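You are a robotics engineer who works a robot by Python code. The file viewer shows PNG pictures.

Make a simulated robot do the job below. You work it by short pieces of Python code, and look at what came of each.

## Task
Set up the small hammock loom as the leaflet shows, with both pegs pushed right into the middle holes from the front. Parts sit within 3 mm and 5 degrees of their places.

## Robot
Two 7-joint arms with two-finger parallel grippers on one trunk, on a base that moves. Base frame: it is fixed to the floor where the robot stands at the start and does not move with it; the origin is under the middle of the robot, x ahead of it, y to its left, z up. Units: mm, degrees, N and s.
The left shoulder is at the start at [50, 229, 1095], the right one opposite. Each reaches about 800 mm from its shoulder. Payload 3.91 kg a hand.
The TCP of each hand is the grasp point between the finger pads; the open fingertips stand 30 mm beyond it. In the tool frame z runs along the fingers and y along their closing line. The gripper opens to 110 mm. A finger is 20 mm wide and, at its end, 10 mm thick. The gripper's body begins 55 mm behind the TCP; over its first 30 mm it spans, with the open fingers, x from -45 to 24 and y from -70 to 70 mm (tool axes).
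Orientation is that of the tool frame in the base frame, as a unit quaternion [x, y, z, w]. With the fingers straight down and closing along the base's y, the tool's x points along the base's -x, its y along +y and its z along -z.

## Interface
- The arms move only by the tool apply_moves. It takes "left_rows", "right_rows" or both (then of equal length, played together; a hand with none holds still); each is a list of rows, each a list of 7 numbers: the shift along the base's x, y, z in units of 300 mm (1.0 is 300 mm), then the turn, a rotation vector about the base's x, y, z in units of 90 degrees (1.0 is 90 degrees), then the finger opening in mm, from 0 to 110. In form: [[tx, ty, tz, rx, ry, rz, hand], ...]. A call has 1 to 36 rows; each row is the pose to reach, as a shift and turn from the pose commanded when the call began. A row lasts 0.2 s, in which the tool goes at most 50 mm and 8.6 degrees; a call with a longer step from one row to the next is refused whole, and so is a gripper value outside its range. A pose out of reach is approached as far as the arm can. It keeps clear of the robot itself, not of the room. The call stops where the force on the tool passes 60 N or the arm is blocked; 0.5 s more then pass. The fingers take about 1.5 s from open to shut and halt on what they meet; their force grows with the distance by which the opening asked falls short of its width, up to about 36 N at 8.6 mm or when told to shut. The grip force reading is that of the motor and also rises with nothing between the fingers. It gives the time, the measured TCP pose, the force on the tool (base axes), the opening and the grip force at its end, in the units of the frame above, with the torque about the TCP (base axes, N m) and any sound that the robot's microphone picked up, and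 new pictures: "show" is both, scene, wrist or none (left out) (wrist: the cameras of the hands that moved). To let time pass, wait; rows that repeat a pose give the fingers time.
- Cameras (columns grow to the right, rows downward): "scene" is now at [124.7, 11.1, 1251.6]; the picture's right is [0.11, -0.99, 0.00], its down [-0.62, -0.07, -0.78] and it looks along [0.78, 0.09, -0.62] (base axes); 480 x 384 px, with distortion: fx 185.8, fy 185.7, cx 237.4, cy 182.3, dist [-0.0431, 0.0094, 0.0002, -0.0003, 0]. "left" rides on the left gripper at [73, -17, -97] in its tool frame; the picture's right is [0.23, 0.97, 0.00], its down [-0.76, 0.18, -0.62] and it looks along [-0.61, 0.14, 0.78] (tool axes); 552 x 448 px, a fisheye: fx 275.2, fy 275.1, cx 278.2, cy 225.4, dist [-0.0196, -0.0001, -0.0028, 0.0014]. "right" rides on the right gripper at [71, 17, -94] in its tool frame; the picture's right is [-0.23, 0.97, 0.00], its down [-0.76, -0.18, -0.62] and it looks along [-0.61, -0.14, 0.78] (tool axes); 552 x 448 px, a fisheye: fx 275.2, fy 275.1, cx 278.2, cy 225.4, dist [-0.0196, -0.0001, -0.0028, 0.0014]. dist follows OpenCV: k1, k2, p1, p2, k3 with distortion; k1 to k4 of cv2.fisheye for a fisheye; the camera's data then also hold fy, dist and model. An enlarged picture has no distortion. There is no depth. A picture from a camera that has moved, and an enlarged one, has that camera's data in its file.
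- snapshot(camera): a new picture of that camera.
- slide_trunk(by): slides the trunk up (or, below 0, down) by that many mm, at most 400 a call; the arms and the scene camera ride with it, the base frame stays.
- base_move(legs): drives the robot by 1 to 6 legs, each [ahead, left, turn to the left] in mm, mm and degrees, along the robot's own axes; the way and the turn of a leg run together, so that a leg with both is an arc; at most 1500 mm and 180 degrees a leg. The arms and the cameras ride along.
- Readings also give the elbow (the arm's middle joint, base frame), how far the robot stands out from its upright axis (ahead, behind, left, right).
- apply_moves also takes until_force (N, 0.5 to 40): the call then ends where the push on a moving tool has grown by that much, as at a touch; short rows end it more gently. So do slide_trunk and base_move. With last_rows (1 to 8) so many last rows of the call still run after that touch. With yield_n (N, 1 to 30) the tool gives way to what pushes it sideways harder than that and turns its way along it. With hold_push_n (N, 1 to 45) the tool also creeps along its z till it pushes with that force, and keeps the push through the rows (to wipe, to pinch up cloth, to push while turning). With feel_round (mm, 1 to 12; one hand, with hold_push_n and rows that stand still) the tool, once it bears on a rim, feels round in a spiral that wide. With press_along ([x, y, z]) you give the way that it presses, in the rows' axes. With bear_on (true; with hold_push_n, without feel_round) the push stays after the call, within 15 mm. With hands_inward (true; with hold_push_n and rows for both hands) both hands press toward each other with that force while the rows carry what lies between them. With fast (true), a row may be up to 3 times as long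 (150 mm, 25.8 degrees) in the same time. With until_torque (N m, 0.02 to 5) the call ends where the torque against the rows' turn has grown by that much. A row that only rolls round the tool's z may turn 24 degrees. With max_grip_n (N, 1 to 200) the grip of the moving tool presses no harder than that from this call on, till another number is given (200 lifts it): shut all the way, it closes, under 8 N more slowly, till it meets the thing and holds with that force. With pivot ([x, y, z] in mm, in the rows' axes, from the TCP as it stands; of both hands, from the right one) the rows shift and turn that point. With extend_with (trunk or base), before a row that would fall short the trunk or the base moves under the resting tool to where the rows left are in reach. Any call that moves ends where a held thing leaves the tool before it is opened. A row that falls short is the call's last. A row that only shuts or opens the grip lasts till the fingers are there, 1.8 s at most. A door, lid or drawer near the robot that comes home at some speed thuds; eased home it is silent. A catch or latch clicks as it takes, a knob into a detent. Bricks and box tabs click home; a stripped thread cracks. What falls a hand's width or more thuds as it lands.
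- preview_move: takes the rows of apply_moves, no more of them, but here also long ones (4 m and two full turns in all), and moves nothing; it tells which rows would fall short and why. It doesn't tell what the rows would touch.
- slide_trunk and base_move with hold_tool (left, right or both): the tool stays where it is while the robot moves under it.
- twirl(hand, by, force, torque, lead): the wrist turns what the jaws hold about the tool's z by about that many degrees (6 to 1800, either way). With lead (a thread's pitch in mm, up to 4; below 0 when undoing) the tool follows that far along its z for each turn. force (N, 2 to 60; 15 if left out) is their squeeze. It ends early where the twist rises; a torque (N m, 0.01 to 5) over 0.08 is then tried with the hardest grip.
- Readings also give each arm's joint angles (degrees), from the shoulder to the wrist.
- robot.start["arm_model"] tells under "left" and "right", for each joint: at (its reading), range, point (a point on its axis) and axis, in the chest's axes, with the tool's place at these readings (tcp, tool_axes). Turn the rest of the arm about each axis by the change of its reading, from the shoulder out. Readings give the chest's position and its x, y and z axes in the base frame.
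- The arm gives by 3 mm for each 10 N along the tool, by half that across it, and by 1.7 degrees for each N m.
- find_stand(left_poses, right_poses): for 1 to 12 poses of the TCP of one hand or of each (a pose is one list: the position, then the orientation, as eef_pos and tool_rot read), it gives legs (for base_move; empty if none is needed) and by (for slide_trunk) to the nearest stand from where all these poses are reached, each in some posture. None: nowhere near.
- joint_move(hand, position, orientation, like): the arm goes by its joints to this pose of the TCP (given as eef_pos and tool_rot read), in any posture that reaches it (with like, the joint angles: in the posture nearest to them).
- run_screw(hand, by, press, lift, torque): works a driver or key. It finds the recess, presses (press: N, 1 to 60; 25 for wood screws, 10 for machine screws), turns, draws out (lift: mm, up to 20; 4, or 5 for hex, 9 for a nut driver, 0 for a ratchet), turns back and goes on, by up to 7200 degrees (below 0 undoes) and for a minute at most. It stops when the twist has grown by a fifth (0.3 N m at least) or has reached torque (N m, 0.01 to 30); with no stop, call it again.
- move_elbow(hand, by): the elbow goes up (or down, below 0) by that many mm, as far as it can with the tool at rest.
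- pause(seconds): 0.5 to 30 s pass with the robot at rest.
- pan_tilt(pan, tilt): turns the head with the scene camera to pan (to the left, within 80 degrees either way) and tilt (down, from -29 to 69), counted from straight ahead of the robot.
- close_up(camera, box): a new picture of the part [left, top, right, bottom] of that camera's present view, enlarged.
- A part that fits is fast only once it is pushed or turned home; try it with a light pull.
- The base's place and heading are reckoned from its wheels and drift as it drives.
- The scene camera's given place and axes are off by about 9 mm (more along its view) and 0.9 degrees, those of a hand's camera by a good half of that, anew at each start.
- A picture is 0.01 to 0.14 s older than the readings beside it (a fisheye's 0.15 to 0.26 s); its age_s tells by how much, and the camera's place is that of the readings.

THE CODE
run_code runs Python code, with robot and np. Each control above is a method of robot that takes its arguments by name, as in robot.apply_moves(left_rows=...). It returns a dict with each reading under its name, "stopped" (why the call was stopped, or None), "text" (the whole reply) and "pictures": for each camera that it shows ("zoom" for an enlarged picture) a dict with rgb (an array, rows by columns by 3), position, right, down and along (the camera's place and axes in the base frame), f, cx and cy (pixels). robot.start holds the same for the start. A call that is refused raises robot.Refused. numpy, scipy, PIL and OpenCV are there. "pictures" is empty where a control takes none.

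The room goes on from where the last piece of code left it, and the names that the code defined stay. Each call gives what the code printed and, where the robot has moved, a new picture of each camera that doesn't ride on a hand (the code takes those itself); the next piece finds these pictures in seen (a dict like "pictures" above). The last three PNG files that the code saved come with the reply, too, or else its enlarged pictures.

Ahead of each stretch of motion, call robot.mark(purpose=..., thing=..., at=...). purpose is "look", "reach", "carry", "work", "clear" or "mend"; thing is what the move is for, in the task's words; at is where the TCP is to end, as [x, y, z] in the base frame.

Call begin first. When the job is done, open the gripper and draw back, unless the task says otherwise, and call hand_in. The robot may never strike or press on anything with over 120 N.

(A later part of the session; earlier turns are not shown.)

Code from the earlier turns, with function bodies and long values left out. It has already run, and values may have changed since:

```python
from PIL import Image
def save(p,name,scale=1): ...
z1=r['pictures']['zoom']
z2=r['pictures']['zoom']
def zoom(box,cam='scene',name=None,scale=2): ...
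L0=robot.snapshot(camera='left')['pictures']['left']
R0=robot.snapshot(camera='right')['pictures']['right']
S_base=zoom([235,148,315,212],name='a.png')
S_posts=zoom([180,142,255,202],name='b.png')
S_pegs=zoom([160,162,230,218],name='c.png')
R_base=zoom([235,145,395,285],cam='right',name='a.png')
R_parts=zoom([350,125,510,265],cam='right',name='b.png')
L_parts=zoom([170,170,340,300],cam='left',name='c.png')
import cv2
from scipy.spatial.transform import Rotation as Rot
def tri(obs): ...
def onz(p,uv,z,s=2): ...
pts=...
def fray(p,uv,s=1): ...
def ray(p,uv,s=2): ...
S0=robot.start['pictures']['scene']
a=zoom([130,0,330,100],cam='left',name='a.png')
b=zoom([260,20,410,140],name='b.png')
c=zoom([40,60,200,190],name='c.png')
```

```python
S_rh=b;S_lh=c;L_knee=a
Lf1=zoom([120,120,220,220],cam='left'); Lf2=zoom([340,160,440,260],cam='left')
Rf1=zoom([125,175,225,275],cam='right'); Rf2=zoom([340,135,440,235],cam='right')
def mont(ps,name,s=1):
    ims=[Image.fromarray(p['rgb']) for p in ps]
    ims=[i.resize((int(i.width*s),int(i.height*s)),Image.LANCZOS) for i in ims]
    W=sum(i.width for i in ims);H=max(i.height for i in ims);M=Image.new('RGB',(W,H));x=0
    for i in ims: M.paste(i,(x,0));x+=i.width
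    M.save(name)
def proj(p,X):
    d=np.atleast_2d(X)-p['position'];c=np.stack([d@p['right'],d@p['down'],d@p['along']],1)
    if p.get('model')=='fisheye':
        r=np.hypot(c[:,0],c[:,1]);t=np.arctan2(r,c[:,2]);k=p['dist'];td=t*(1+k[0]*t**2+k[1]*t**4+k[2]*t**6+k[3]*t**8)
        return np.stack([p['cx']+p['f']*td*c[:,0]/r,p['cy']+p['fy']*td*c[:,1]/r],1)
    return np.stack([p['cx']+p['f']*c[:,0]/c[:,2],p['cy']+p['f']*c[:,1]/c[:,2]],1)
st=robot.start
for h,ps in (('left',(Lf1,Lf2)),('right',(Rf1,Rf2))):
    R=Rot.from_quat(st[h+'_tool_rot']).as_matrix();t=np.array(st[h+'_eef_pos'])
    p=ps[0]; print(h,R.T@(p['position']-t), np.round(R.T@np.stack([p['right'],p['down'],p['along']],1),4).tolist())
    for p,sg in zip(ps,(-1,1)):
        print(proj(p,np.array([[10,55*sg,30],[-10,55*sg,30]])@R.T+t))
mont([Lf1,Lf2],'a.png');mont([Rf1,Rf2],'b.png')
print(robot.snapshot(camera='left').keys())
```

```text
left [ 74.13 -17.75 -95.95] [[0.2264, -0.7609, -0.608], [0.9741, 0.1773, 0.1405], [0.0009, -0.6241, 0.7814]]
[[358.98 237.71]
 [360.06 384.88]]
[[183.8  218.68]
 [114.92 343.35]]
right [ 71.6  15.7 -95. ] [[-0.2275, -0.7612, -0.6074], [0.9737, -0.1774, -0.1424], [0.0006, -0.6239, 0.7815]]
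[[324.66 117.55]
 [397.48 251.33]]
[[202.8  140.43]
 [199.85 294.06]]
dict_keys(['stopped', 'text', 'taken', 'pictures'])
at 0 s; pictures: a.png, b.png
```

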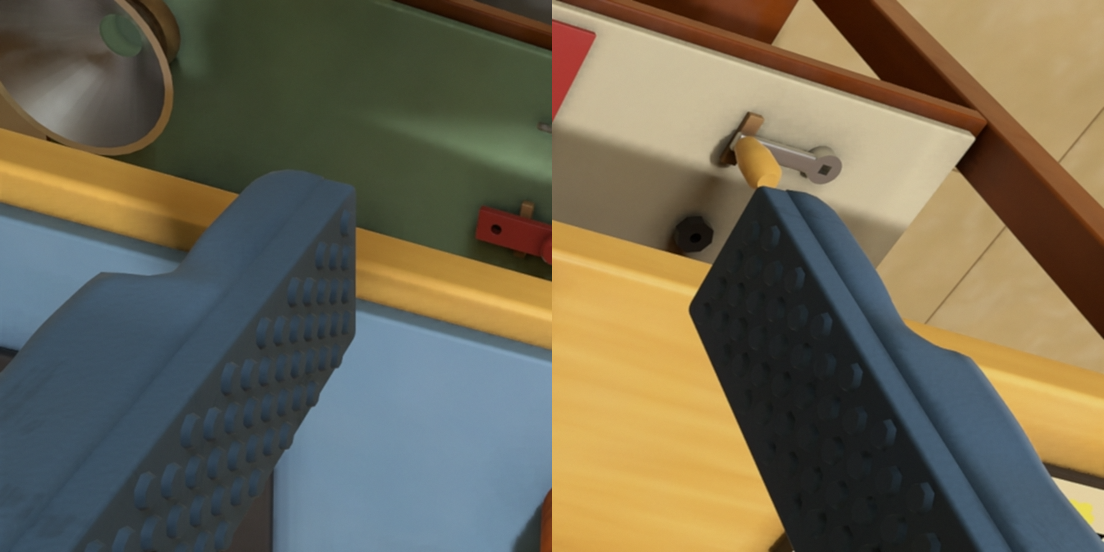

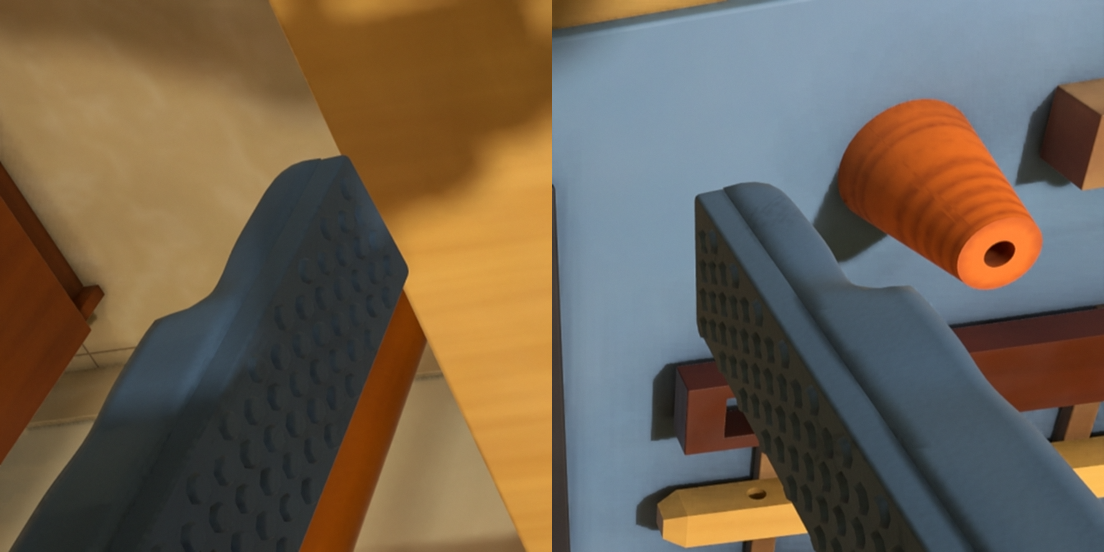

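```python
from scipy.optimize import least_squares
def Rc(p):
    M=np.stack([p['right'],p['down'],p['along']],1);U,_,Vt=np.linalg.svd(M);return U@Vt
def pose(r,h): return np.array(r[h+'_eef_pos'],float),Rot.from_quat(r[h+'_tool_rot']).as_matrix()
for p in (S0,S_base,S_posts,S_pegs,S_rh,S_lh,z1,z2): p['cam']='scene';p['view']='S0'
for p in (L0,L_parts,Lf1,Lf2): p['cam']='left';p['view']='L0'
for p in (R0,R_base,R_parts,Rf1,Rf2): p['cam']='right';p['view']='R0'
OBS=[]  # (picture, name, uv, scale, hand or None)
for k,o in pts.items():
    for p,uv in o: OBS.append((p,k,uv,2,None))
HOBS=[(Lf1,'f-+',(356,185),1,'left'),(Lf1,'f--',(356,337),1,'left'),(Lf2,'f++',(207,186),1,'left'),(Lf2,'f+-',(136,311),1,'left'),
(Rf1,'f-+',(346,155),1,'right'),(Rf1,'f--',(410,272),1,'right'),(Rf2,'f++',(144,193),1,'right'),(Rf2,'f+-',(145,331),1,'right'),
(L0,'s1',(207,542),2,'left'),(L0,'s2',(388,585),2,'left'),(L0,'s3',(816,635),2,'left'),(L0,'s4',(920,636),2,'left'),(L0,'led',(720,836),2,'left'),
(R0,'s1',(246,633),2,'right'),(R0,'s2',(345,630),2,'right'),(R0,'s3',(697,589),2,'right'),(R0,'s4',(847,557),2,'right'),(R0,'led',(551,784),2,'right'),
(S_rh,'s1',(728,326),2,'right'),(S_rh,'s2',(616,326),2,'right'),(S_rh,'s3',(351,323),2,'right'),(S_rh,'s4',(246,321),2,'right'),(S_rh,'led',(492,173),2,'right'),
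(S_lh,'s1',(616,302),2,'left'),(S_lh,'s2',(501,298),2,'left'),(S_lh,'s3',(232,290),2,'left'),(S_lh,'s4',(124,286),2,'left'),(S_lh,'led',(249,138),2,'left'),
(S_lh,'f++',(374,677),2,'left'),(S_lh,'f+-',(428,633),2,'left'),(S_rh,'f--',(542,724),2,'right'),(S_rh,'f-+',(565,752),2,'right'),(S_rh,'f++',(126,734),2,'right')]
cams=['scene','left','right'];names=list(pts)
TP={h:pose(st,h) for h in ('left','right')}
def handpts(q):
    sx,sa,sb,sz,lx,ly,lz,fw,fy,fz=q
    d={'s1':[sx,-sa,sz],'s2':[sx,-sb,sz],'s3':[sx,sb,sz],'s4':[sx,sa,sz],'led':[lx,ly,lz]}
    for a,s1 in (('+',1),('-',-1)):
        for b,s2 in (('+',1),('-',-1)): d['f'+a+b]=[s2*fw,s1*fy,fz]
    return {k:np.array(v) for k,v in d.items()}
def res(x):
    M=x[:18].reshape(3,6);q=x[18:28];X=dict(zip(names,x[28:].reshape(-1,3)));H=handpts(q);out=[]
    for p,k,uv,s,h in OBS+HOBS:
        m=M[cams.index(p['cam'])];R0_=Rc(p);o=p['position']+R0_@m[:3];R=R0_@Rot.from_rotvec(np.radians(m[3:])).as_matrix()
        P=X[k] if h is None else TP[h][0]+TP[h][1]@H[k]
        c=R.T@(P-o);d=fray(p,uv,s);out+=list(np.cross(c,d)/(0.5 if h is None or p['cam']=='scene' else 0.2))
    for i,(a,b) in enumerate(((7,.7),(4,.4),(4,.4))): out+=list(M[i,:3]/a/np.array([1,1,1.7]))+list(M[i,3:]/b)
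    out+=[(q[7]-10)/.5,(q[8]-55)/.7,(q[9]-30)/.3]
    return np.array(out)
x0=np.r_[np.zeros(18),[20,50,30,-67,24,5,-100,10,55,30],np.concatenate([tri(pts[k])[0] for k in names])]
sol=least_squares(res,x0,loss='soft_l1',f_scale=2)
print(sol.cost);print(sol.x[:18].reshape(3,6));print(sol.x[18:28])
rr=res(sol.x)
for k,X in zip(names,sol.x[28:].reshape(-1,3)):print(k,X)
print([(o[0]['view'],o[1],round(float(np.linalg.norm(rr[3*i:3*i+3])),1)) for i,o in enumerate(OBS+HOBS) if np.linalg.norm(rr[3*i:3*i+3])>1.5])
```

```text
19.939564255541544
[[ -0.5    9.6   -6.55   0.12   0.19   0.28]
 [ -2.18   4.01   1.6   -0.31   0.37  -0.46]
 [  2.58  -0.61 -15.69   0.64  -0.11  -0.07]]
[ 23.37  46.06  25.29 -64.86  24.53   6.65 -88.94   9.9   56.15  30.01]
b_nl [542.74 -32.04 870.41]
b_nr [540.24 -91.5  869.71]
m1_nl [564.29 -52.51 868.93]
m1_nr [562.46 -73.08 870.06]
m1_fr [574.2  -73.53 871.05]
m1_fl [576.38 -53.22 869.57]
m2_nl [763.74 -62.19 868.64]
m2_nr [760.36 -82.69 870.61]
m2_fr [772.93 -83.33 870.84]
m2_fl [776.02 -62.87 869.09]
pl_nl [542.65  -2.   816.12]
pl_nr [ 536.81 -121.15  816.5 ]
pl_fl [798.32 -14.8  817.99]
mat_fr [ 802.38 -189.    808.51]
pin_top [669.48 -68.06 918.16]
cone_top [566.93 137.87 891.34]
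peg1_top [563.36 215.87 874.34]
peg2_top [566.68 275.68 874.74]
blk_nr [548.01 193.07 842.03]
blk_nl [554.36 301.49 842.78]
blk_fr [576.41 190.91 843.04]
bar_nr [640.29  43.35 838.05]
bar_fr [674.84  41.57 838.88]
h1_top [715.08  76.85 828.58]
h2_top [769.56  81.54 829.47]
bar_nl [656.27 297.56 838.14]
mat_nl [506.37 329.22 810.03]
[('R0', 'f+-', 1.8), ('S0', 'f-+', 1.8)]
at 0 s; pictures: none, as the robot has not moved
```

```python
MOUNT={c:sol.x[6*i:6*i+6].copy() for i,c in enumerate(cams)}
def cor(p):
    q=dict(p);m=MOUNT[p['cam']];R0_=Rc(p);q['position']=p['position']+R0_@m[:3];R=R0_@Rot.from_rotvec(np.radians(m[3:])).as_matrix()
    q['right'],q['down'],q['along']=R.T;return q
def onplane(p,uv,P,n,s=2):
    o,d=ray(p,uv,s);n=np.array(n,float);return o+d*((np.array(P)-o)@n)/(d@n)
Sp=cor(S_posts);th=np.radians(-3.3);n=np.array([np.cos(th),np.sin(th),0])
for nm,P,uvs in (('A',[715.08,76.85,828.58],[(736,372),(642,362),(549,353),(847,360),(845,411),(153,293),(160,339),(153,300),(158,331),(888,363),(886,392)]),('B',[769.56,81.54,829.47],[(740,275),(652,265),(564,254),(845,265),(843,315),(198,192),(204,237),(119,189),(122,217),(882,270),(880,298)])):
    for uv in uvs: print(nm,uv,onplane(Sp,uv,P,n))
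print('leaflet bottom right',onz(cor(S_base),(327,165),805),'left',onz(cor(R_parts),(738,834),805))
print('leaflet top left',tri([(cor(z1),(39*2,34*2)),(cor(R0),(997,700))]))
print('edge',onz(cor(L0),(85,262),803),onz(cor(L0),(962,490),803),onz(cor(R0),(330,292),803))
print('cone',[onz(cor(S_pegs),uv,891.3) for uv in((669,250),(792,246))],[onz(cor(S_pegs),uv,811) for uv in((653,510),(859,500))])
print('peg',[onz(cor(S_pegs),uv,866) for uv in((375,318),(455,316))],[onz(cor(S_pegs),uv,843) for uv in((405,390),(451,388))])
```

```text
A (736, 372) [715.09  77.   828.7 ]
A (642, 362) [716.8  106.74 829.12]
A (549, 353) [718.52 136.46 829.2 ]
A (847, 360) [713.1   42.51 837.08]
A (845, 411) [713.11  42.61 817.83]
A (153, 293) [725.94 265.26 837.95]
A (160, 339) [725.97 265.74 820.27]
A (153, 300) [725.97 265.69 835.26]
A (158, 331) [725.98 265.93 823.35]
A (888, 363) [712.37  29.9  837.39]
A (886, 392) [712.38  30.1  826.52]
B (740, 275) [769.57  81.65 829.55]
B (652, 265) [771.26 111.06 830.39]
B (564, 254) [772.97 140.72 831.63]
B (845, 265) [767.57  47.1  836.96]
B (843, 315) [767.58  47.25 817.56]
B (198, 192) [780.18 265.7  843.28]
B (204, 237) [780.21 266.19 825.65]
B (119, 189) [781.8  293.76 841.76]
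B (122, 217) [781.84 294.58 830.74]
B (882, 270) [766.88  35.01 836.3 ]
B (880, 298) [766.89  35.27 825.49]
leaflet bottom right [834.49 -23.01 805.  ] left [862.68 392.91 805.  ]
leaflet top left (array([1054.44,  404.64, 1057.53]), array([4.06, 4.06]))
edge [ 442.87 -305.1   803.  ] [506.86 772.59 803.  ] [ 444.74 -308.56  803.  ]
cone [array([564.75, 151.93, 891.3 ]), array([569.29, 123.86, 891.3 ])] [array([560.99, 163.17, 811.  ]), array([570.12, 112.43, 811.  ])]
peg [array([562.96, 226.01, 866.  ]), array([565.76, 207.13, 866.  ])] [array([563.57, 222.64, 843.  ]), array([565.51, 211.62, 843.  ])]
at 0 s; pictures: none, as the robot has not moved
```

```python
AM=robot.start['arm_model']
def rotm(ax,a):
    K=np.array([[0,-ax[2],ax[1]],[ax[2],0,-ax[0]],[-ax[1],ax[0],0]]);return np.eye(3)+np.sin(a)*K+(1-np.cos(a))*K@K
ARM={h:{k:np.array(v,float) for k,v in AM[h].items()} for h in AM}
for h in ARM: ARM[h]['axis']/=np.linalg.norm(ARM[h]['axis'],axis=1)[:,None]
def fk(h,q):
    m=ARM[h];R=np.eye(3);t=np.zeros(3);P=[];A=[]
    for i in range(7):
        p=R@m['point'][i]+t;a=R@m['axis'][i];P.append(p);A.append(a)
        Ri=rotm(a,np.radians(q[i]-m['at'][i]));R=Ri@R;t=Ri@(t-p)+p
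    return R@m['tcp']+t,R@m['tool_axes'].T,np.array(P),np.array(A)
def ik(h,pos,Rt,q0,it=60,w=0.02):
    m=ARM[h];q=np.array(q0,float);lo,hi=m['range'].T;mid=(lo+hi)/2;hr=(hi-lo)/2
    for k in range(it):
        t,R,P,A=fk(h,q);e=np.r_[(pos-t)/300,Rot.from_matrix(Rt@R.T).as_rotvec()]
        J=np.vstack([np.cross(A,t-P).T/300,A.T]);Jp=J.T@np.linalg.inv(J@J.T+1e-3*np.eye(6))
        g=-((q-mid)/hr)**5*(w*10 if k<it-10 else 0)
        dq=Jp@e+(np.eye(7)-Jp@J)@g;dq*=min(1,0.3/np.abs(dq).max()) if np.abs(dq).max()>0 else 1
        q=np.clip(q+np.degrees(dq),lo,hi)
    t,R,P,A=fk(h,q)
    return q,np.linalg.norm(pos-t)+5*np.degrees(Rot.from_matrix(Rt@R.T).magnitude()),np.minimum(q-lo,hi-q).min(),P
def frame(z,x):
    z=np.array(z,float);z/=np.linalg.norm(z);x=np.array(x,float);x=x-z*(x@z);x/=np.linalg.norm(x);return np.stack([x,np.cross(z,x),z],1)
Rz=lambda d:rotm([0,0,1],np.radians(d))
sd=lambda d:np.sin(np.radians(d));cd=lambda d:np.cos(np.radians(d))
def test(h,poses,chest,yaw=0):
    q=ARM[h]['at'];Y=Rz(yaw)
    for nm,p,R in poses:
        q,e,mg,P=ik(h,Y.T@(np.array(p,float)-chest),Y.T@R,q,it=80)
        print(f'  {h} {nm:8s} err {e:5.1f} margin {mg:4.0f} q',np.round(q),'elbow',np.round(Y@P[3]+chest),'wrist',np.round(Y@P[5]+chest))
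Y3=Rz(-2.8)
def postposes(a):
    Rg=Y3@frame([0,sd(a),-cd(a)],[0,1,0]);Rf=Y3@frame([cd(a),0,-sd(a)],[0,0,-1])
    return [('gB',[783,165,841],Rg),('M2up',[758,-73,1020],Rf),('M2',[758,-73,970],Rf),('gA',[729,165,841],Rg),('M1up',[558,-63,1020],Rf),('M1',[558,-63,970],Rf),('M1back',[500,-63,1010],Rf)]
for chest in ([200,60,1095],[200,140,1095],[200,100,1180]):
    for a in (30,45):
        print(chest,a)
        for h in ('left','right'): test(h,postposes(a),np.array(chest))
```

```text
38. -103.  144. -111.   88.  -68.] elbow [ 466. -344. 1234.] wrist [ 435.  -54. 1159.]
  right M1       err  42.6 margin    0 q [ 117.   35. -111.  144. -124.   89.  -61.] elbow [ 489. -332. 1207.] wrist [ 444.  -52. 1108.]
  right M1back   err 126.2 margin    0 q [ 130.   33. -103.  144. -105.   89.  -55.] elbow [ 460. -323. 1264.] wrist [ 418.  -39. 1174.]
[200, 140, 1095] 30
  left gB       err 318.6 margin    0 q [  84.  -22. -112.   15.  -97.   96. -172.] elbow [ 527.  233. 1056.] wrist [ 775.   72. 1006.]
  left M2up     err  24.3 margin    0 q [ 104.  -23. -104.   58. -129.   73.  -89.] elbow [ 520.  230. 1158.] wrist [ 604.  -56. 1118.]
  left M2       err  31.5 margin    0 q [  98.  -23. -107.   58. -136.   72.  -85.] elbow [ 526.  230. 1126.] wrist [ 608.  -53. 1067.]
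  left gA       err 208.7 margin    0 q [  91.   -9. -114.   51.  -91.   97. -172.] elbow [ 553.  302. 1092.] wrist [ 724.   70. 1006.]
  left M1up     err  55.9 margin    0 q [ 121.  -23. -100.   94. -117.   93.  -60.] elbow [ 490.  230. 1235.] wrist [ 419.  -43. 1130.]
  left M1       err  73.2 margin    0 q [ 109.  -23. -103.   94. -127.   98.  -58.] elbow [ 515.  230. 1180.] wrist [ 429.  -40. 1077.]
  left M1back   err 114.7 margin    0 q [ 125.  -23.  -97.   99. -112.   97.  -51.] elbow [ 479.  230. 1252.] wrist [ 386.  -34. 1141.]
  right gB       err   0.0 margin   33 q [ 77.  10. -84.  55. -80.  65. -48.] elbow [ 552. -126. 1030.] wrist [ 778.   70. 1006.]
  right M2up     err   0.0 margin   20 q [  99.   54.  -96.  119. -144.   70. -100.] elbow [ 447. -327. 1123.] wrist [ 594.  -65. 1115.]
  right M2       err   0.0 margin   11 q [  90.   54.  -96.  119. -153.   68.  -97.] elbow [ 449. -327. 1093.] wrist [ 594.  -65. 1065.]
  right gA       err   0.0 margin   41 q [ 75.  18. -83.  75. -88.  63. -35.] elbow [ 541. -168. 1018.] wrist [ 724.   70. 1005.]
  right M1up     err 190.4 margin    0 q [ 106.   67.  -98.  144. -141.   94.  -84.] elbow [ 383. -367. 1131.] wrist [ 474.  -81. 1129.]
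  right M1       err 193.6 margin    0 q [  93.   67. -104.  144. -160.   94.  -82.] elbow [ 390. -366. 1096.] wrist [ 473.  -80. 1053.]
  right M1back   err 418.3 margin    0 q [  91.   90.  -84.  144. -143.   94.  -87.] elbow [ 269. -399. 1097.] wrist [ 461. -169. 1120.]
[200, 140, 1095] 45
  left gB       err 372.2 margin    0 q [  81.  -23. -120.   14. -104.  103. -172.] elbow [ 524.  233. 1042.] wrist [773.  77. 976.]
  left M2up     err  54.5 margin    0 q [ 104.  -23.  -98.   47. -115.   74. -104.] elbow [ 520.  230. 1159.] wrist [ 647.  -43. 1160.]
  left M2       err  51.1 margin    0 q [  98.  -23. -100.   48. -120.   72. -100.] elbow [ 526.  230. 1128.] wrist [ 646.  -45. 1107.]
  left gA       err 235.7 margin    0 q [  87.  -20. -122.   36.  -93.  105. -172.] elbow [ 534.  246. 1070.] wrist [722.  31. 976.]
  left M1up     err  11.9 margin    0 q [ 122.  -23.  -98.   89. -102.   85.  -68.] elbow [ 486.  230. 1242.] wrist [ 429.  -54. 1158.]
  left M1       err  30.0 margin    0 q [ 113.  -23. -100.   90. -111.   88.  -65.] elbow [ 508.  230. 1198.] wrist [ 439.  -49. 1111.]
  left M1back   err  59.3 margin    0 q [126. -23. -95.  95. -99.  88. -59.] elbow [ 475.  229. 1257.] wrist [ 392.  -44. 1164.]
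  right gB       err   0.0 margin   38 q [ 71.  15. -77.  58. -73.  58. -58.] elbow [ 539. -152. 1000.] wrist [776.  31. 975.]
  right M2up     err   0.0 margin   33 q [ 104.   51.  -96.  111. -121.   72. -111.] elbow [ 456. -316. 1145.] wrist [ 624.  -66. 1154.]
  right M2       err   0.0 margin   32 q [  97.   51.  -97.  112. -129.   69. -107.] elbow [ 459. -318. 1119.] wrist [ 624.  -66. 1104.]
  right gA       err   0.0 margin   46 q [ 67.  23. -77.  77. -81.  54. -46.] elbow [ 522. -193.  987.] wrist [722.  31. 975.]
  right M1up     err  88.3 margin    0 q [ 112.   64.  -94.  144. -116.   90.  -89.] elbow [ 393. -359. 1153.] wrist [ 463.  -67. 1168.]
  right M1       err 115.0 margin    0 q [ 100.   65.  -97.  144. -131.   90.  -86.] elbow [ 399. -361. 1119.] wrist [ 475.  -70. 1108.]
  right M1back   err 220.3 margin    0 q [ 113.   71.  -90.  144. -112.   94.  -84.] elbow [ 360. -376. 1142.] wrist [ 458.  -95. 1184.]
[200, 100, 1180] 30
  left gB       err 315.7 margin    0 q [  75.  -18. -115.   15.  -99.   88. -172.] elbow [ 526.  214. 1098.] wrist [ 775.   72. 1007.]
  left M2up     err   0.0 margin    5 q [  97.  -18. -112.   68. -138.   72.  -78.] elbow [ 537.  215. 1210.] wrist [ 594.  -65. 1115.]
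  left M2       err   0.0 margin    4 q [  91.  -19. -115.   65. -143.   70.  -75.] elbow [ 536.  209. 1175.] wrist [ 594.  -65. 1065.]
  left gA       err 205.5 margin    0 q [  84.   -6. -121.   51.  -93.   88. -172.] elbow [ 554.  280. 1138.] wrist [ 724.   70. 1006.]
  left M1up     err  22.2 margin    0 q [ 108.  -23. -109.  102. -129.   97.  -51.] elbow [ 517.  190. 1257.] wrist [ 404.  -51. 1118.]
  left M1       err  24.9 margin    0 q [  95.  -23. -114.   99. -139.  100.  -52.] elbow [ 528.  191. 1198.] wrist [ 406.  -50. 1066.]
  left M1back   err  81.0 margin    0 q [ 102.  -23. -107.  106. -129.  107.  -46.] elbow [ 523.  190. 1234.] wrist [ 375.  -43. 1114.]
  right gB       err   0.0 margin   21 q [ 69.  -2. -83.  37. -83.  59. -57.] elbow [ 541. -101. 1074.] wrist [ 778.   70. 1006.]
  right M2up     err   0.0 margin    7 q [  91.   45. -104.  116. -157.   70.  -87.] elbow [ 481. -336. 1179.] wrist [ 594.  -65. 1115.]
  right M2       err   7.8 margin    0 q [  86.   44. -107.  113. -164.   68.  -82.] elbow [ 486. -330. 1157.] wrist [ 594.  -65. 1065.]
  right gA       err   0.0 margin   32 q [ 67.   9. -84.  62. -92.  57. -41.] elbow [ 535. -157. 1060.] wrist [ 724.   70. 1005.]
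  right M1up     err 123.8 margin    0 q [ 110.   38. -131.  144. -160.   99.  -53.] elbow [ 492. -309. 1253.] wrist [ 449.  -51. 1105.]
  right M1       err  64.6 margin    0 q [ 111.   22. -147.  144. -164.   98.  -34.] elbow [ 529. -234. 1267.] wrist [ 422.  -50. 1055.]
  right M1back   err 223.9 margin    0 q [ 126.    7. -145.  144. -149.  101.  -14.] elbow [ 509. -158. 1349.] wrist [ 429.  -20. 1094.]
[200, 100, 1180] 45
  left gB       err 386.2 margin    0 q [  70.  -23. -122.    3. -107.   94. -172.] elbow [ 508.  192. 1074.] wrist [770.  78. 981.]
  left M2up     err 320.8 margin    0 q [  88.  -23.  -87.    2.  -78.   71. -172.] elbow [ 527.  189. 1169.] wrist [ 807.   81. 1157.]
  left M2       err 368.6 margin    0 q [ 100.  -23.  -82.    2.  -76.   73. -172.] elbow [ 522.  190. 1233.] wrist [ 798.   81. 1283.]
  left gA       err 228.4 margin    0 q [  78.  -17. -127.   35.  -96.   97. -172.] elbow [ 534.  223. 1110.] wrist [722.  31. 976.]
  left M1up     err   0.0 margin    3 q [ 111.  -20. -106.  100. -115.   86.  -58.] elbow [ 517.  203. 1275.] wrist [ 424.  -56. 1154.]
  left M1       err   0.0 margin    2 q [ 101.  -21. -109.   98. -123.   88.  -57.] elbow [ 528.  198. 1225.] wrist [ 424.  -56. 1104.]
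  left M1back   err  29.1 margin    0 q [ 110.  -23. -103.  105. -114.   93.  -50.] elbow [ 513.  190. 1269.] wrist [ 380.  -52. 1150.]
  right gB       err   0.0 margin   26 q [ 64.   3. -77.  40. -73.  54. -70.] elbow [ 532. -127. 1049.] wrist [776.  31. 975.]
  right M2up     err   0.0 margin   30 q [  95.   44. -101.  111. -134.   69.  -99.] elbow [ 486. -330. 1197.] wrist [ 624.  -66. 1154.]
  right M2       err   0.0 margin   22 q [  88.   43. -102.  109. -142.   67.  -96.] elbow [ 489. -328. 1167.] wrist [ 624.  -66. 1104.]
  right gA       err   0.0 margin   36 q [ 60.  13. -77.  64. -83.  49. -54.] elbow [ 517. -182. 1029.] wrist [722.  31. 975.]
  right M1up     err  83.9 margin    0 q [ 103.   49. -110.  144. -139.   92.  -71.] elbow [ 465. -350. 1221.] wrist [ 463.  -57. 1153.]
  right M1       err  54.6 margin    0 q [  91.   48. -114.  144. -153.   92.  -70.] elbow [ 473. -345. 1177.] wrist [ 448.  -56. 1097.]
  right M1back   err 207.6 margin    0 q [ 108.   45. -120.  144. -141.   98.  -57.] elbow [ 473. -337. 1241.] wrist [ 460.  -55. 1137.]
at 0 s; pictures: none, as the robot has not moved
```

```python
D0=frame([0,0,-1],[-1,0,0])
def leftposes():
    Rc_=Y3@frame([0,-sd(30),-cd(30)],[0,-1,0]);Rp=Y3@frame([0,-1,0],[-1,0,0])
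    return [('cone',[567,145,885],Rc_),('coneup',[669,-60,1010],Rc_),('conedn',[669,-60,945],Rc_),('peg1',[563,216,880],D0),('ins2',[771,-20,1030],Rp),('peg2',[567,276,880],D0),('ins1',[572,-10,1030],Rp),('ins1b',[575,50,1030],Rp)]
def barposes(h):
    Rg=Y3@frame([0,0,-1],[0,1 if h=='right' else -1,0])
    return [('bar',[665,170,842],Rg),('barup',[669,-68,1150],Y3@D0),('bardn',[669,-68,1060],Y3@D0)]
def score(h,poses,chest,yaw):
    q=ARM[h]['at'];Y=Rz(yaw);o=[]
    for nm,p,R in poses:
        q,e,mg,P=ik(h,Y.T@(np.array(p,float)-chest),Y.T@R,q,it=35);o.append(int(mg if e<1 else -e))
    return o
import time;t0=time.time()
for yaw in (0,15):
  for cx in (130,160,190):
    for cy in (80,140,200):
        ch=np.array([cx,cy,1095]);ch2=np.array([cx,cy,1200])
        print(yaw,cx,cy,score('right',postposes(45)[:-1],ch,yaw),score('left',leftposes(),ch,yaw),score('right',barposes('right'),ch2,yaw),score('left',barposes('left'),ch2,yaw))
print(time.time()-t0)
```

```text
0 130 80 [-29, 45, 39, 25, 8, 7] [38, 18, 19, 32, -38, 27, 31, 31] [3, 18, 26] [40, -68, -169]
0 130 140 [-12, 45, 39, 35, 5, 3] [41, 2, 5, 33, -75, 30, 32, 32] [19, 17, 25] [30, -208, -287]
0 130 200 [7, 45, 41, 43, 5, 3] [44, -127, -205, -380, -109, 32, 25, 32] [30, 15, 24] [19, -281, -344]
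0 160 80 [16, 44, 37, 31, 2, 1] [31, 22, 23, 29, 2, 27, 35, 34] [11, 18, 27] [40, -78, 0]
0 160 140 [29, 42, 37, 40, -5, -22] [34, 10, 11, 33, -25, 28, 37, 36] [23, 17, 25] [34, -151, -253]
0 160 200 [37, 43, 39, 48, -6, -25] [40, -122, -95, 34, -41, 31, 28, 35] [34, 15, 24] [23, -339, -232]
0 190 80 [26, 37, 36, 35, -26, -45] [24, 25, 26, 23, 9, 21, 31, 27] [15, 19, 27] [40, 2, 5]
0 190 140 [36, 35, 34, 44, -67, -91] [28, 14, 14, 28, 6, 24, 37, 31] [26, 17, 25] [37, -148, -141]
0 190 200 [44, 35, 34, 53, -71, -97] [34, -11, 0, 35, -9, 29, 31, 37] [37, 15, 24] [26, -250, -338]
15 130 80 [44, 37, 34, 52, -38, -58] [42, -223, -245, -531, -148, -971, -804, -873] [33, 15, 24] [13, -235, -410]
15 130 140 [52, 35, 34, 61, -66, -92] [33, -348, -322, -376, -196, 32, 15, 21] [41, 12, 22] [-4, -457, -354]
15 130 200 [54, 37, 35, 59, -57, -83] [23, -432, -452, -395, -298, -982, -1109, -1157] [42, 9, 20] [-235, -452, -588]
15 160 80 [49, 30, 29, 56, -93, -120] [46, -65, -44, 34, -108, 32, 25, 28] [35, 15, 23] [20, -337, -307]
15 160 140 [58, 28, 27, 60, -128, -167] [36, -287, -127, 32, -174, 33, 18, 24] [41, 11, 21] [9, -459, -390]
15 160 200 [58, 30, 28, 57, -124, -164] [26, -412, -393, -718, -262, -567, -718, -977] [41, 8, 19] [-60, -560, -536]
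15 190 80 [54, 23, 22, 56, -145, -182] [38, 2, 3, 34, -39, 31, 29, 31] [37, 14, 23] [25, -188, -179]
15 190 140 [63, 22, 21, 51, -191, -256] [38, -153, -141, 34, -116, 33, 21, 27] [41, 10, 20] [15, -427, -398]
15 190 200 [61, 23, 22, 49, -194, -258] [28, -344, -209, 24, -204, 34, 12, 20] [41, 6, 18] [3, -483, -436]
2.3259074687957764
at 0 s; pictures: none, as the robot has not moved
```

```python
def postposes(a,L=110):
    Rg=Y3@frame([0,sd(a),-cd(a)],[0,1,0]);Rf=Y3@frame([cd(a),0,-sd(a)],[0,0,-1])
    return [('gB',[783,265-L,841],Rg),('M2up',[757,-73,870+L+45],Rf),('M2',[757,-73,870+L],Rf),('gA',[729,265-L,841],Rg),('M1up',[557,-63,870+L+45],Rf),('M1',[557,-63,870+L],Rf),('M1back',[530,-63,870+L+27],Rf)]
def leftposes(b=20):
    Rc_=Y3@frame([0,-sd(30),-cd(30)],[0,-1,0]);Rp=Y3@frame([sd(b),-cd(b),0],[-1,0,0]);Rk=frame([sd(b),0,-cd(b)],[-1,0,0])
    return [('cone',[567,145,885],Rc_),('coneup',[669,-60,1010],Rc_),('conedn',[669,-60,945],Rc_),('peg1',[563,216,880],Rk),('ins2',[768,-20,1030],Rp),('peg2',[567,276,880],Rk),('ins1',[569,-10,1030],Rp)]
out=[]
for yaw in (-8,0,8):
  for cx in (100,120,140,160):
    for cy in (60,100,140,180):
      for cz in (980,1040,1095):
        ch=np.array([cx,cy,cz])
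        a=score('right',postposes(40),ch,yaw);b=score('left',leftposes(),np.array([cx,cy,1095]),yaw)
        out.append((min(a[:-1]+b),yaw,cx,cy,cz,a,b))
out.sort(key=lambda o:-o[0])
for o in out[:15]:print(o)
print()
out.sort(key=lambda o:-min(o[5]))
for o in out[:8]:print(o)
def P7(p,R): return list(map(float,p))+list(map(float,Rot.from_matrix(R).as_quat()))
print(robot.find_stand(right_poses=[P7(p,R) for _,p,R in postposes(40)])['text'])
print(robot.find_stand(right_poses=[P7(p,R) for _,p,R in postposes(40)],left_poses=[P7(p,R) for _,p,R in leftposes()])['text'])
```

```text
(7, -8, 160, 180, 980, [17, 43, 47, 34, 12, 7, 5], [30, 15, 16, 19, 29, 13, 20])
(7, 0, 140, 100, 980, [15, 43, 45, 33, 12, 7, 5], [36, 15, 17, 21, 18, 19, 29])
(7, 0, 160, 60, 980, [16, 40, 42, 29, 12, 7, 5], [30, 26, 27, 15, 24, 14, 22])
(5, 0, 140, 140, 980, [25, 44, 46, 39, 10, 5, 4], [39, 6, 7, 25, 16, 21, 34])
(4, 0, 160, 100, 980, [25, 41, 43, 36, 9, 4, 2], [32, 18, 19, 17, 23, 15, 25])
(4, 8, 140, 60, 980, [30, 37, 39, 41, 9, 4, 3], [43, 9, 10, 26, 10, 25, 33])
(3, -8, 160, 180, 1040, [16, 49, 42, 33, 6, 3, -2], [30, 15, 16, 19, 29, 13, 20])
(3, 0, 140, 100, 1040, [7, 46, 39, 32, 6, 3, 0], [36, 15, 17, 21, 18, 19, 29])
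(3, 8, 120, 60, 980, [18, 39, 41, 37, 12, 7, 6], [48, 3, 5, 31, 3, 30, 38])
(3, 8, 120, 60, 1040, [14, 42, 38, 37, 6, 3, 0], [48, 3, 5, 31, 3, 30, 38])
(2, 0, 160, 60, 1040, [15, 43, 39, 29, 5, 2, 0], [30, 26, 27, 15, 24, 14, 22])
(2, 0, 160, 140, 980, [32, 42, 43, 42, 7, 2, 1], [34, 10, 11, 21, 22, 17, 29])
(1, 0, 140, 140, 1040, [24, 46, 40, 38, 4, 1, -21], [39, 6, 7, 25, 16, 21, 34])
(1, 8, 160, 60, 980, [35, 35, 37, 43, 6, 1, 0], [38, 13, 14, 22, 16, 21, 29])
(0, 0, 160, 60, 1095, [5, 38, 31, 27, 2, 0, -34], [30, 26, 27, 15, 24, 14, 22])

(3, 8, 120, 60, 980, [18, 39, 41, 37, 12, 7, 6], [48, 3, 5, 31, 3, 30, 38])
(7, -8, 160, 180, 980, [17, 43, 47, 34, 12, 7, 5], [30, 15, 16, 19, 29, 13, 20])
(7, 0, 140, 100, 980, [15, 43, 45, 33, 12, 7, 5], [36, 15, 17, 21, 18, 19, 29])
(7, 0, 160, 60, 980, [16, 40, 42, 29, 12, 7, 5], [30, 26, 27, 15, 24, 14, 22])
(-310, 8, 100, 180, 980, [27, 40, 44, 45, 12, 7, 5], [34, -310, -224, 34, -88, 39, 25])
(-1046, 8, 100, 140, 980, [20, 43, 45, 46, 12, 7, 5], [40, -252, -136, 41, -137, -1046, -1013])
(5, 0, 140, 140, 980, [25, 44, 46, 39, 10, 5, 4], [39, 6, 7, 25, 16, 21, 34])
(4, 8, 140, 60, 980, [30, 37, 39, 41, 9, 4, 3], [43, 9, 10, 26, 10, 25, 33])
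legs: [[150.0, 75.0, 0.0], [0.0, 0.0, 30.0]]
by: -200.0
legs: None
by: None
at 0 s; pictures: scene
```

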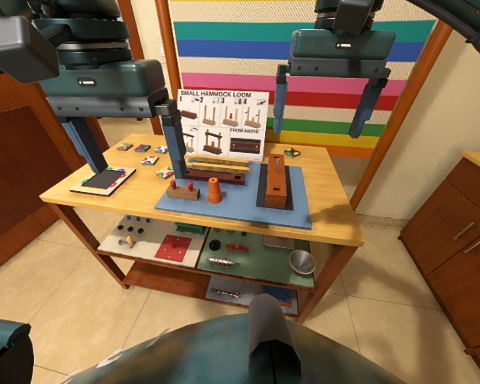

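```python
CMD={h:(np.array(p,float),D0.copy()) for h,p in (('left',st['left_eef_pos']),('right',st['right_eef_pos']))}
def row(h,p,R,w,base=None):
    p0,R0_=base or CMD[h]
    return list(map(float,np.r_[(np.array(p)-p0)/300,np.degrees(Rot.from_matrix(R@R0_.T).as_rotvec())/90,w]))
def prev(h,poses,chest,yaw):
    Y=Rz(yaw);rows=[row(h,Y.T@(np.array(p,float)-chest)+[0,0,1095],Y.T@R,40) for _,p,R in poses]
    r=robot.preview_move(**{h+'_rows':rows});print(h,chest,yaw,[n for n,_,_ in poses],'\n  ',r['text'])
for ch,yaw in (([140,100,980],0),([140,100,1040],0),([110,100,1040],8),([90,100,1040],15)):
    prev('right',postposes(40),ch,yaw)
for ch,yaw in (([140,100,1095],0),([150,80,1040],0),([180,60,1095],0)):
    prev('left',leftposes(),ch,yaw)
prev('right',barposes('right'),[150,80,1200],0)
```

```text
right [140, 100, 980] 0 ['gB', 'M2up', 'M2', 'gA', 'M1up', 'M1', 'M1back'] 
   every row is in reach
right [140, 100, 1040] 0 ['gB', 'M2up', 'M2', 'gA', 'M1up', 'M1', 'M1back'] 
   every row is in reach
right [110, 100, 1040] 8 ['gB', 'M2up', 'M2', 'gA', 'M1up', 'M1', 'M1back'] 
   right hand would fall short: row 7 (row 7: joint 4 at its end (1 is at the shoulder); short by 11.0 mm and 0.0 degrees; the last pose is in reach with the trunk moved by -50.0 mm; with extend_with the robot looks for a place from which the rows are in reach)
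right [90, 100, 1040] 15 ['gB', 'M2up', 'M2', 'gA', 'M1up', 'M1', 'M1back'] 
   right hand would fall short: row 7 (row 7: joint 4 at its end (1 is at the shoulder); short by 33.0 mm and 0.0 degrees; the last pose is in reach with the trunk moved by -50.0 mm; with extend_with the robot looks for a place from which the rows are in reach)
left [140, 100, 1095] 0 ['cone', 'coneup', 'conedn', 'peg1', 'ins2', 'peg2', 'ins1'] 
   every row is in reach
left [150, 80, 1040] 0 ['cone', 'coneup', 'conedn', 'peg1', 'ins2', 'peg2', 'ins1'] 
   every row is in reach
left [180, 60, 1095] 0 ['cone', 'coneup', 'conedn', 'peg1', 'ins2', 'peg2', 'ins1'] 
   every row is in reach
right [150, 80, 1200] 0 ['bar', 'barup', 'bardn'] 
   every row is in reach
at 0 s; pictures: scene
```

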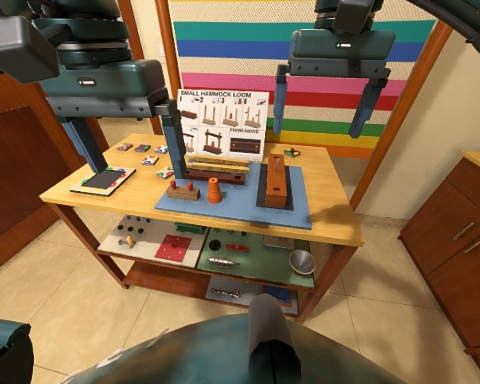

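```python
robot.mark(purpose='reach',thing='first post',at=[783,145,841])
r=robot.base_move(legs=[[140,105,0]]);print(r['text'])
r=robot.slide_trunk(by=-55);print(r['text']);LAST=r
```

```text
time_s: 1.8
left_eef_pos: [450.3, 273.9, 1128.5]
left_tool_rot: [-0.001, 1.0, -0.001, -0.001]
left_wrist_force: [-0.2, 0.2, 0.1]
left_moment: [-0.02, -0.02, 0.01]
left_width: 109.7
left_finger_force: 0.1
left_joint angles: [109.6, 44.5, -65.0, 118.1, -56.5, 115.2, -95.4]
left_elbow: [406.3, 536.9, 1183.9]
right_eef_pos: [548.0, 21.6, 1154.8]
right_tool_rot: [0.0, 1.0, 0.0, 0.0]
right_wrist_force: [0.7, 0.3, -1.1]
right_moment: [0.01, 0.03, 0.0]
right_width: 109.8
right_finger_force: 0.2
right_joint angles: [112.3, 23.7, -72.5, 89.7, -67.6, 115.2, -105.7]
right_elbow: [458.0, -231.7, 1209.6]
trunk travel left (down, up): [-315.0, 188.0]
robot x, y, heading: [143.1, 107.6, 0.3]
stands out: [453.0, 295.0, 501.0, 404.0]
chest position: [141.1, 103.2, 1094.4]
chest axes: [[1.0, 0.0002, -0.0003], [-0.0002, 1.0, -0.0001], [0.0003, 0.0001, 1.0]]
head pan, tilt: [6.6, 38.4]
time_s: 3.1
left_eef_pos: [450.4, 273.5, 1073.2]
left_tool_rot: [0.0, 1.0, -0.001, -0.001]
left_wrist_force: [-1.0, 0.1, -0.5]
left_moment: [0.01, -0.02, 0.02]
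left_width: 109.7
left_finger_force: 0.1
left_joint angles: [109.3, 44.5, -64.9, 118.3, -56.7, 115.1, -95.3]
left_elbow: [407.9, 539.1, 1127.1]
right_eef_pos: [547.8, 22.7, 1100.4]
right_tool_rot: [0.0, 1.0, 0.0, 0.0]
right_wrist_force: [0.1, 0.5, -0.3]
right_moment: [0.0, 0.01, 0.01]
right_width: 109.8
right_finger_force: 0.0
right_joint angles: [112.0, 23.8, -72.4, 90.0, -67.8, 115.1, -105.6]
right_elbow: [458.8, -230.9, 1151.5]
trunk travel left (down, up): [-260.0, 243.0]
robot x, y, heading: [143.5, 107.9, 0.3]
stands out: [453.0, 295.0, 502.0, 404.0]
chest position: [139.9, 104.6, 1039.6]
chest axes: [[1.0, 0.0002, 0.0], [-0.0002, 1.0, 0.0], [0.0, 0.0, 1.0]]
head pan, tilt: [6.6, 38.3]
at 3 s; pictures: scene
```

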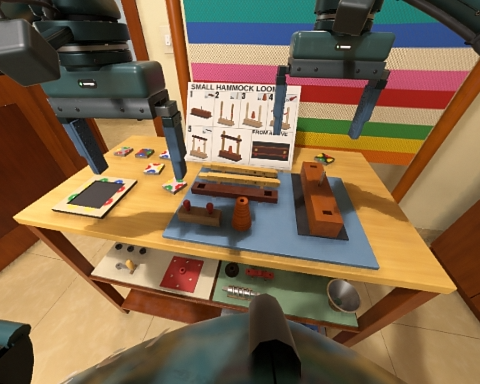

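```python
def Z(cam,view,box,name=None,scale=2):
    p=robot.close_up(camera=cam,box=[int(round(v)) for v in box])['pictures']['zoom'];p['cam']=cam;p['view']=view
    if name: save(p,name,scale)
    return p
def snap(cam,view,name=None,scale=2):
    p=robot.snapshot(camera=cam)['pictures'][cam];p['cam']=cam;p['view']=view
    if name: save(p,name,scale)
    return p
S1=snap('scene','S1');print({k:v for k,v in S1.items() if k!='rgb'})
S1_base=Z('scene','S1',[270,156,380,244],'a.png')
S1_posts=Z('scene','S1',[185,145,285,225],'b.png')
S1_pegs=Z('scene','S1',[160,170,260,250],'c.png')
print(S1_base['position'],S1_posts['position'])
```

```text
{'position': array([ 265.5,  115.6, 1198.3]), 'right': array([ 0.11, -0.99,  0.  ]), 'down': array([-0.62, -0.07, -0.78]), 'along': array([ 0.78,  0.09, -0.62]), 'f': 185.8, 'cx': 237.4, 'cy': 182.3, 'fy': 185.7, 'dist': array([-0.04,  0.01,  0.  , -0.  ,  0.  ]), 'model': 'radial', 'age_s': 0.039, 'cam': 'scene', 'view': 'S1'}
[ 265.5  115.6 1198.3] [ 265.5  115.6 1198.3]
at 3 s; pictures: a.png, b.png, c.png
```

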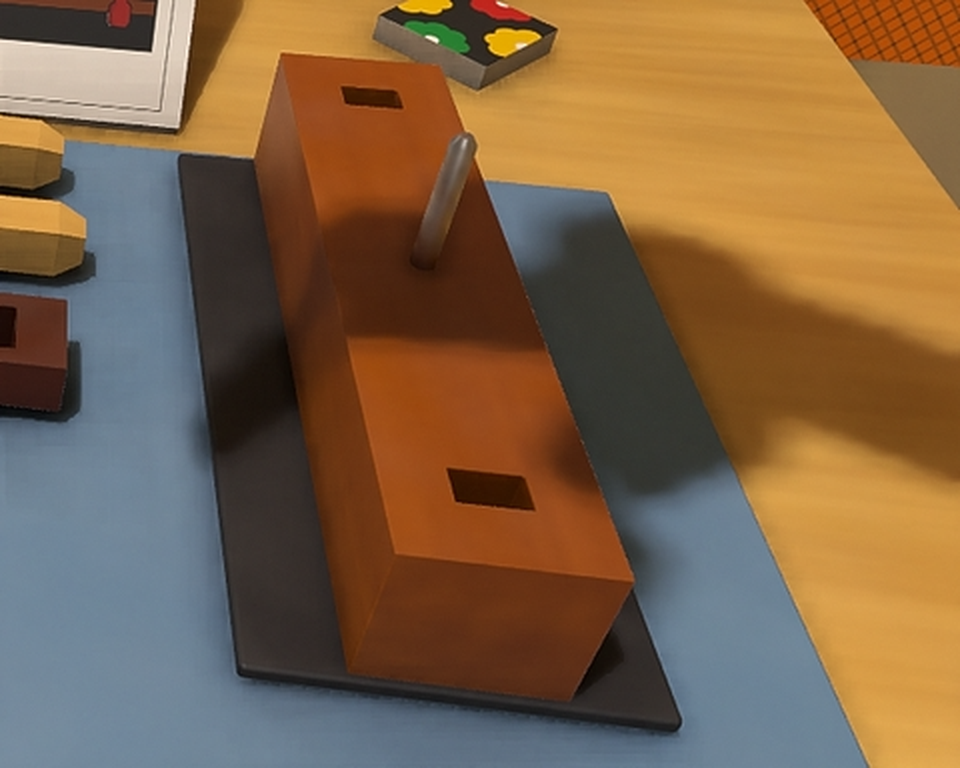

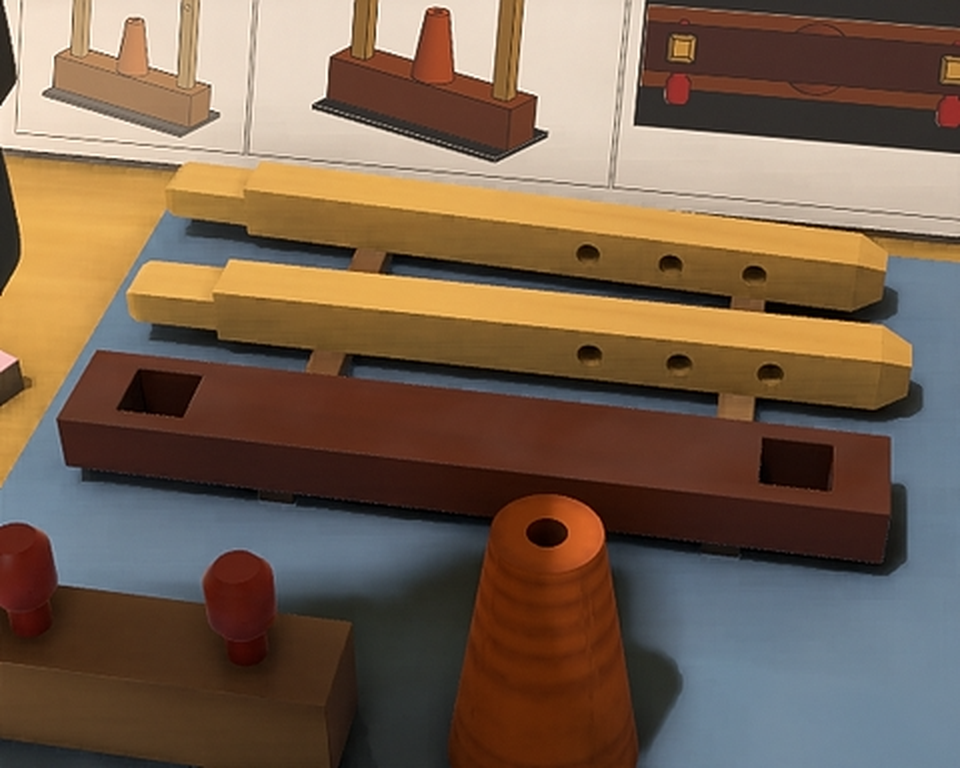

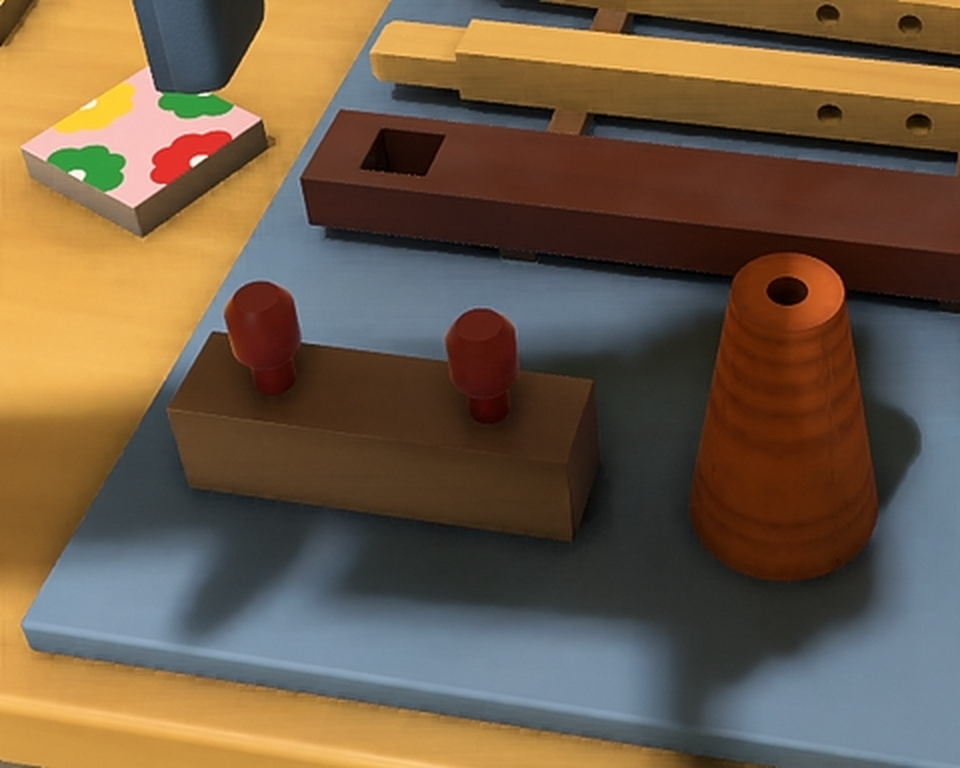

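```python
L1=snap('left','L1','a.png');R1=snap('right','R1','b.png');print(L1['position'],R1['position'])
ST1=LAST
```

```text
[ 377.   257.4 1171.5] [ 478.4   37.3 1195.2]
at 3 s; pictures: a.png, b.png
```

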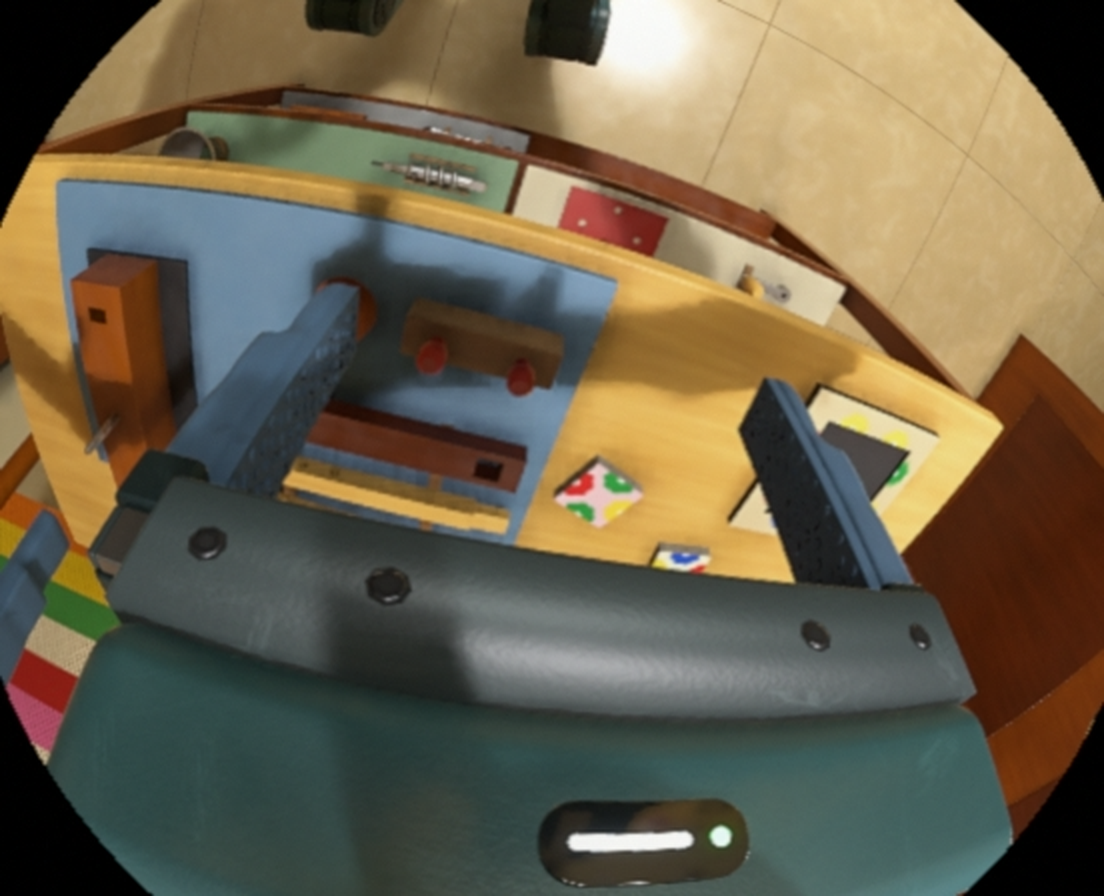

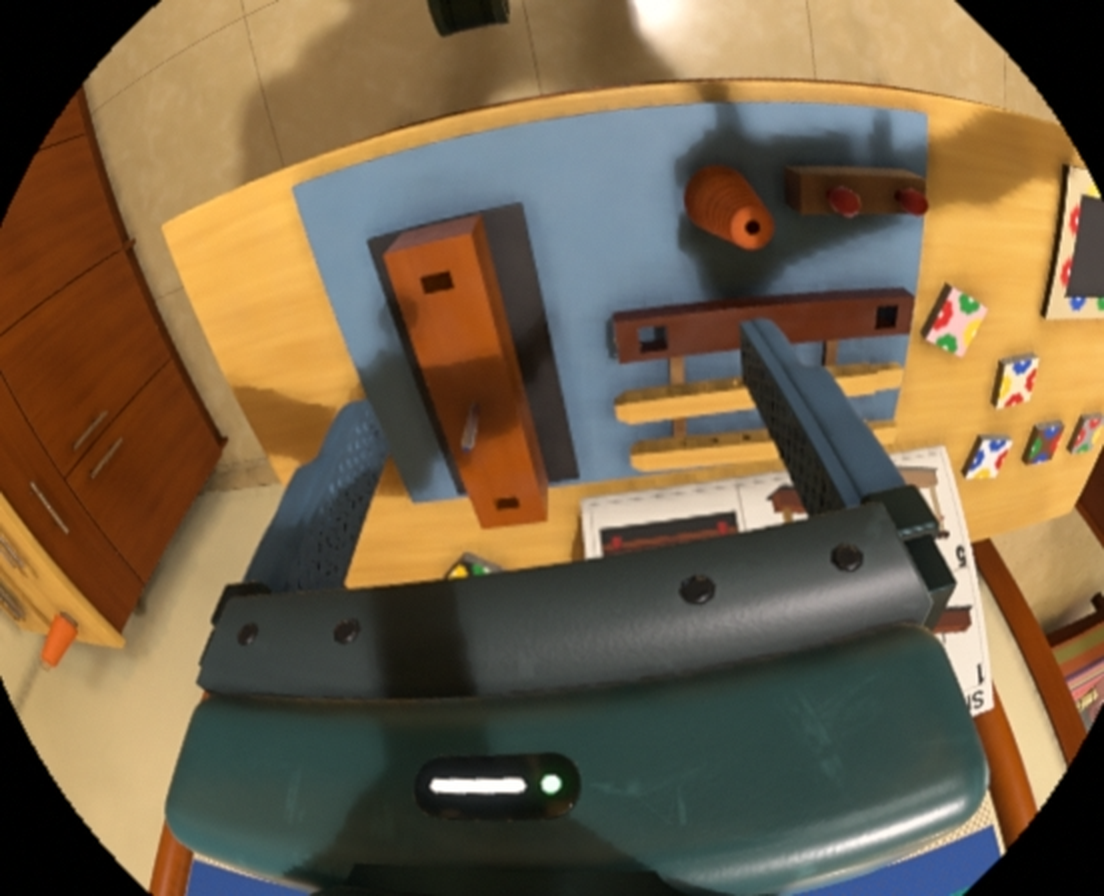

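```python
R1_base=Z('right','R1',[165,95,340,270],'a.png')
R1_parts=Z('right','R1',[300,70,475,245],'b.png')
L1_parts=Z('left','L1',[135,115,330,285],'c.png')
L1_base=Z('left','L1',[20,110,130,240])
```

```text
at 3 s; pictures: a.png, b.png, c.png
```

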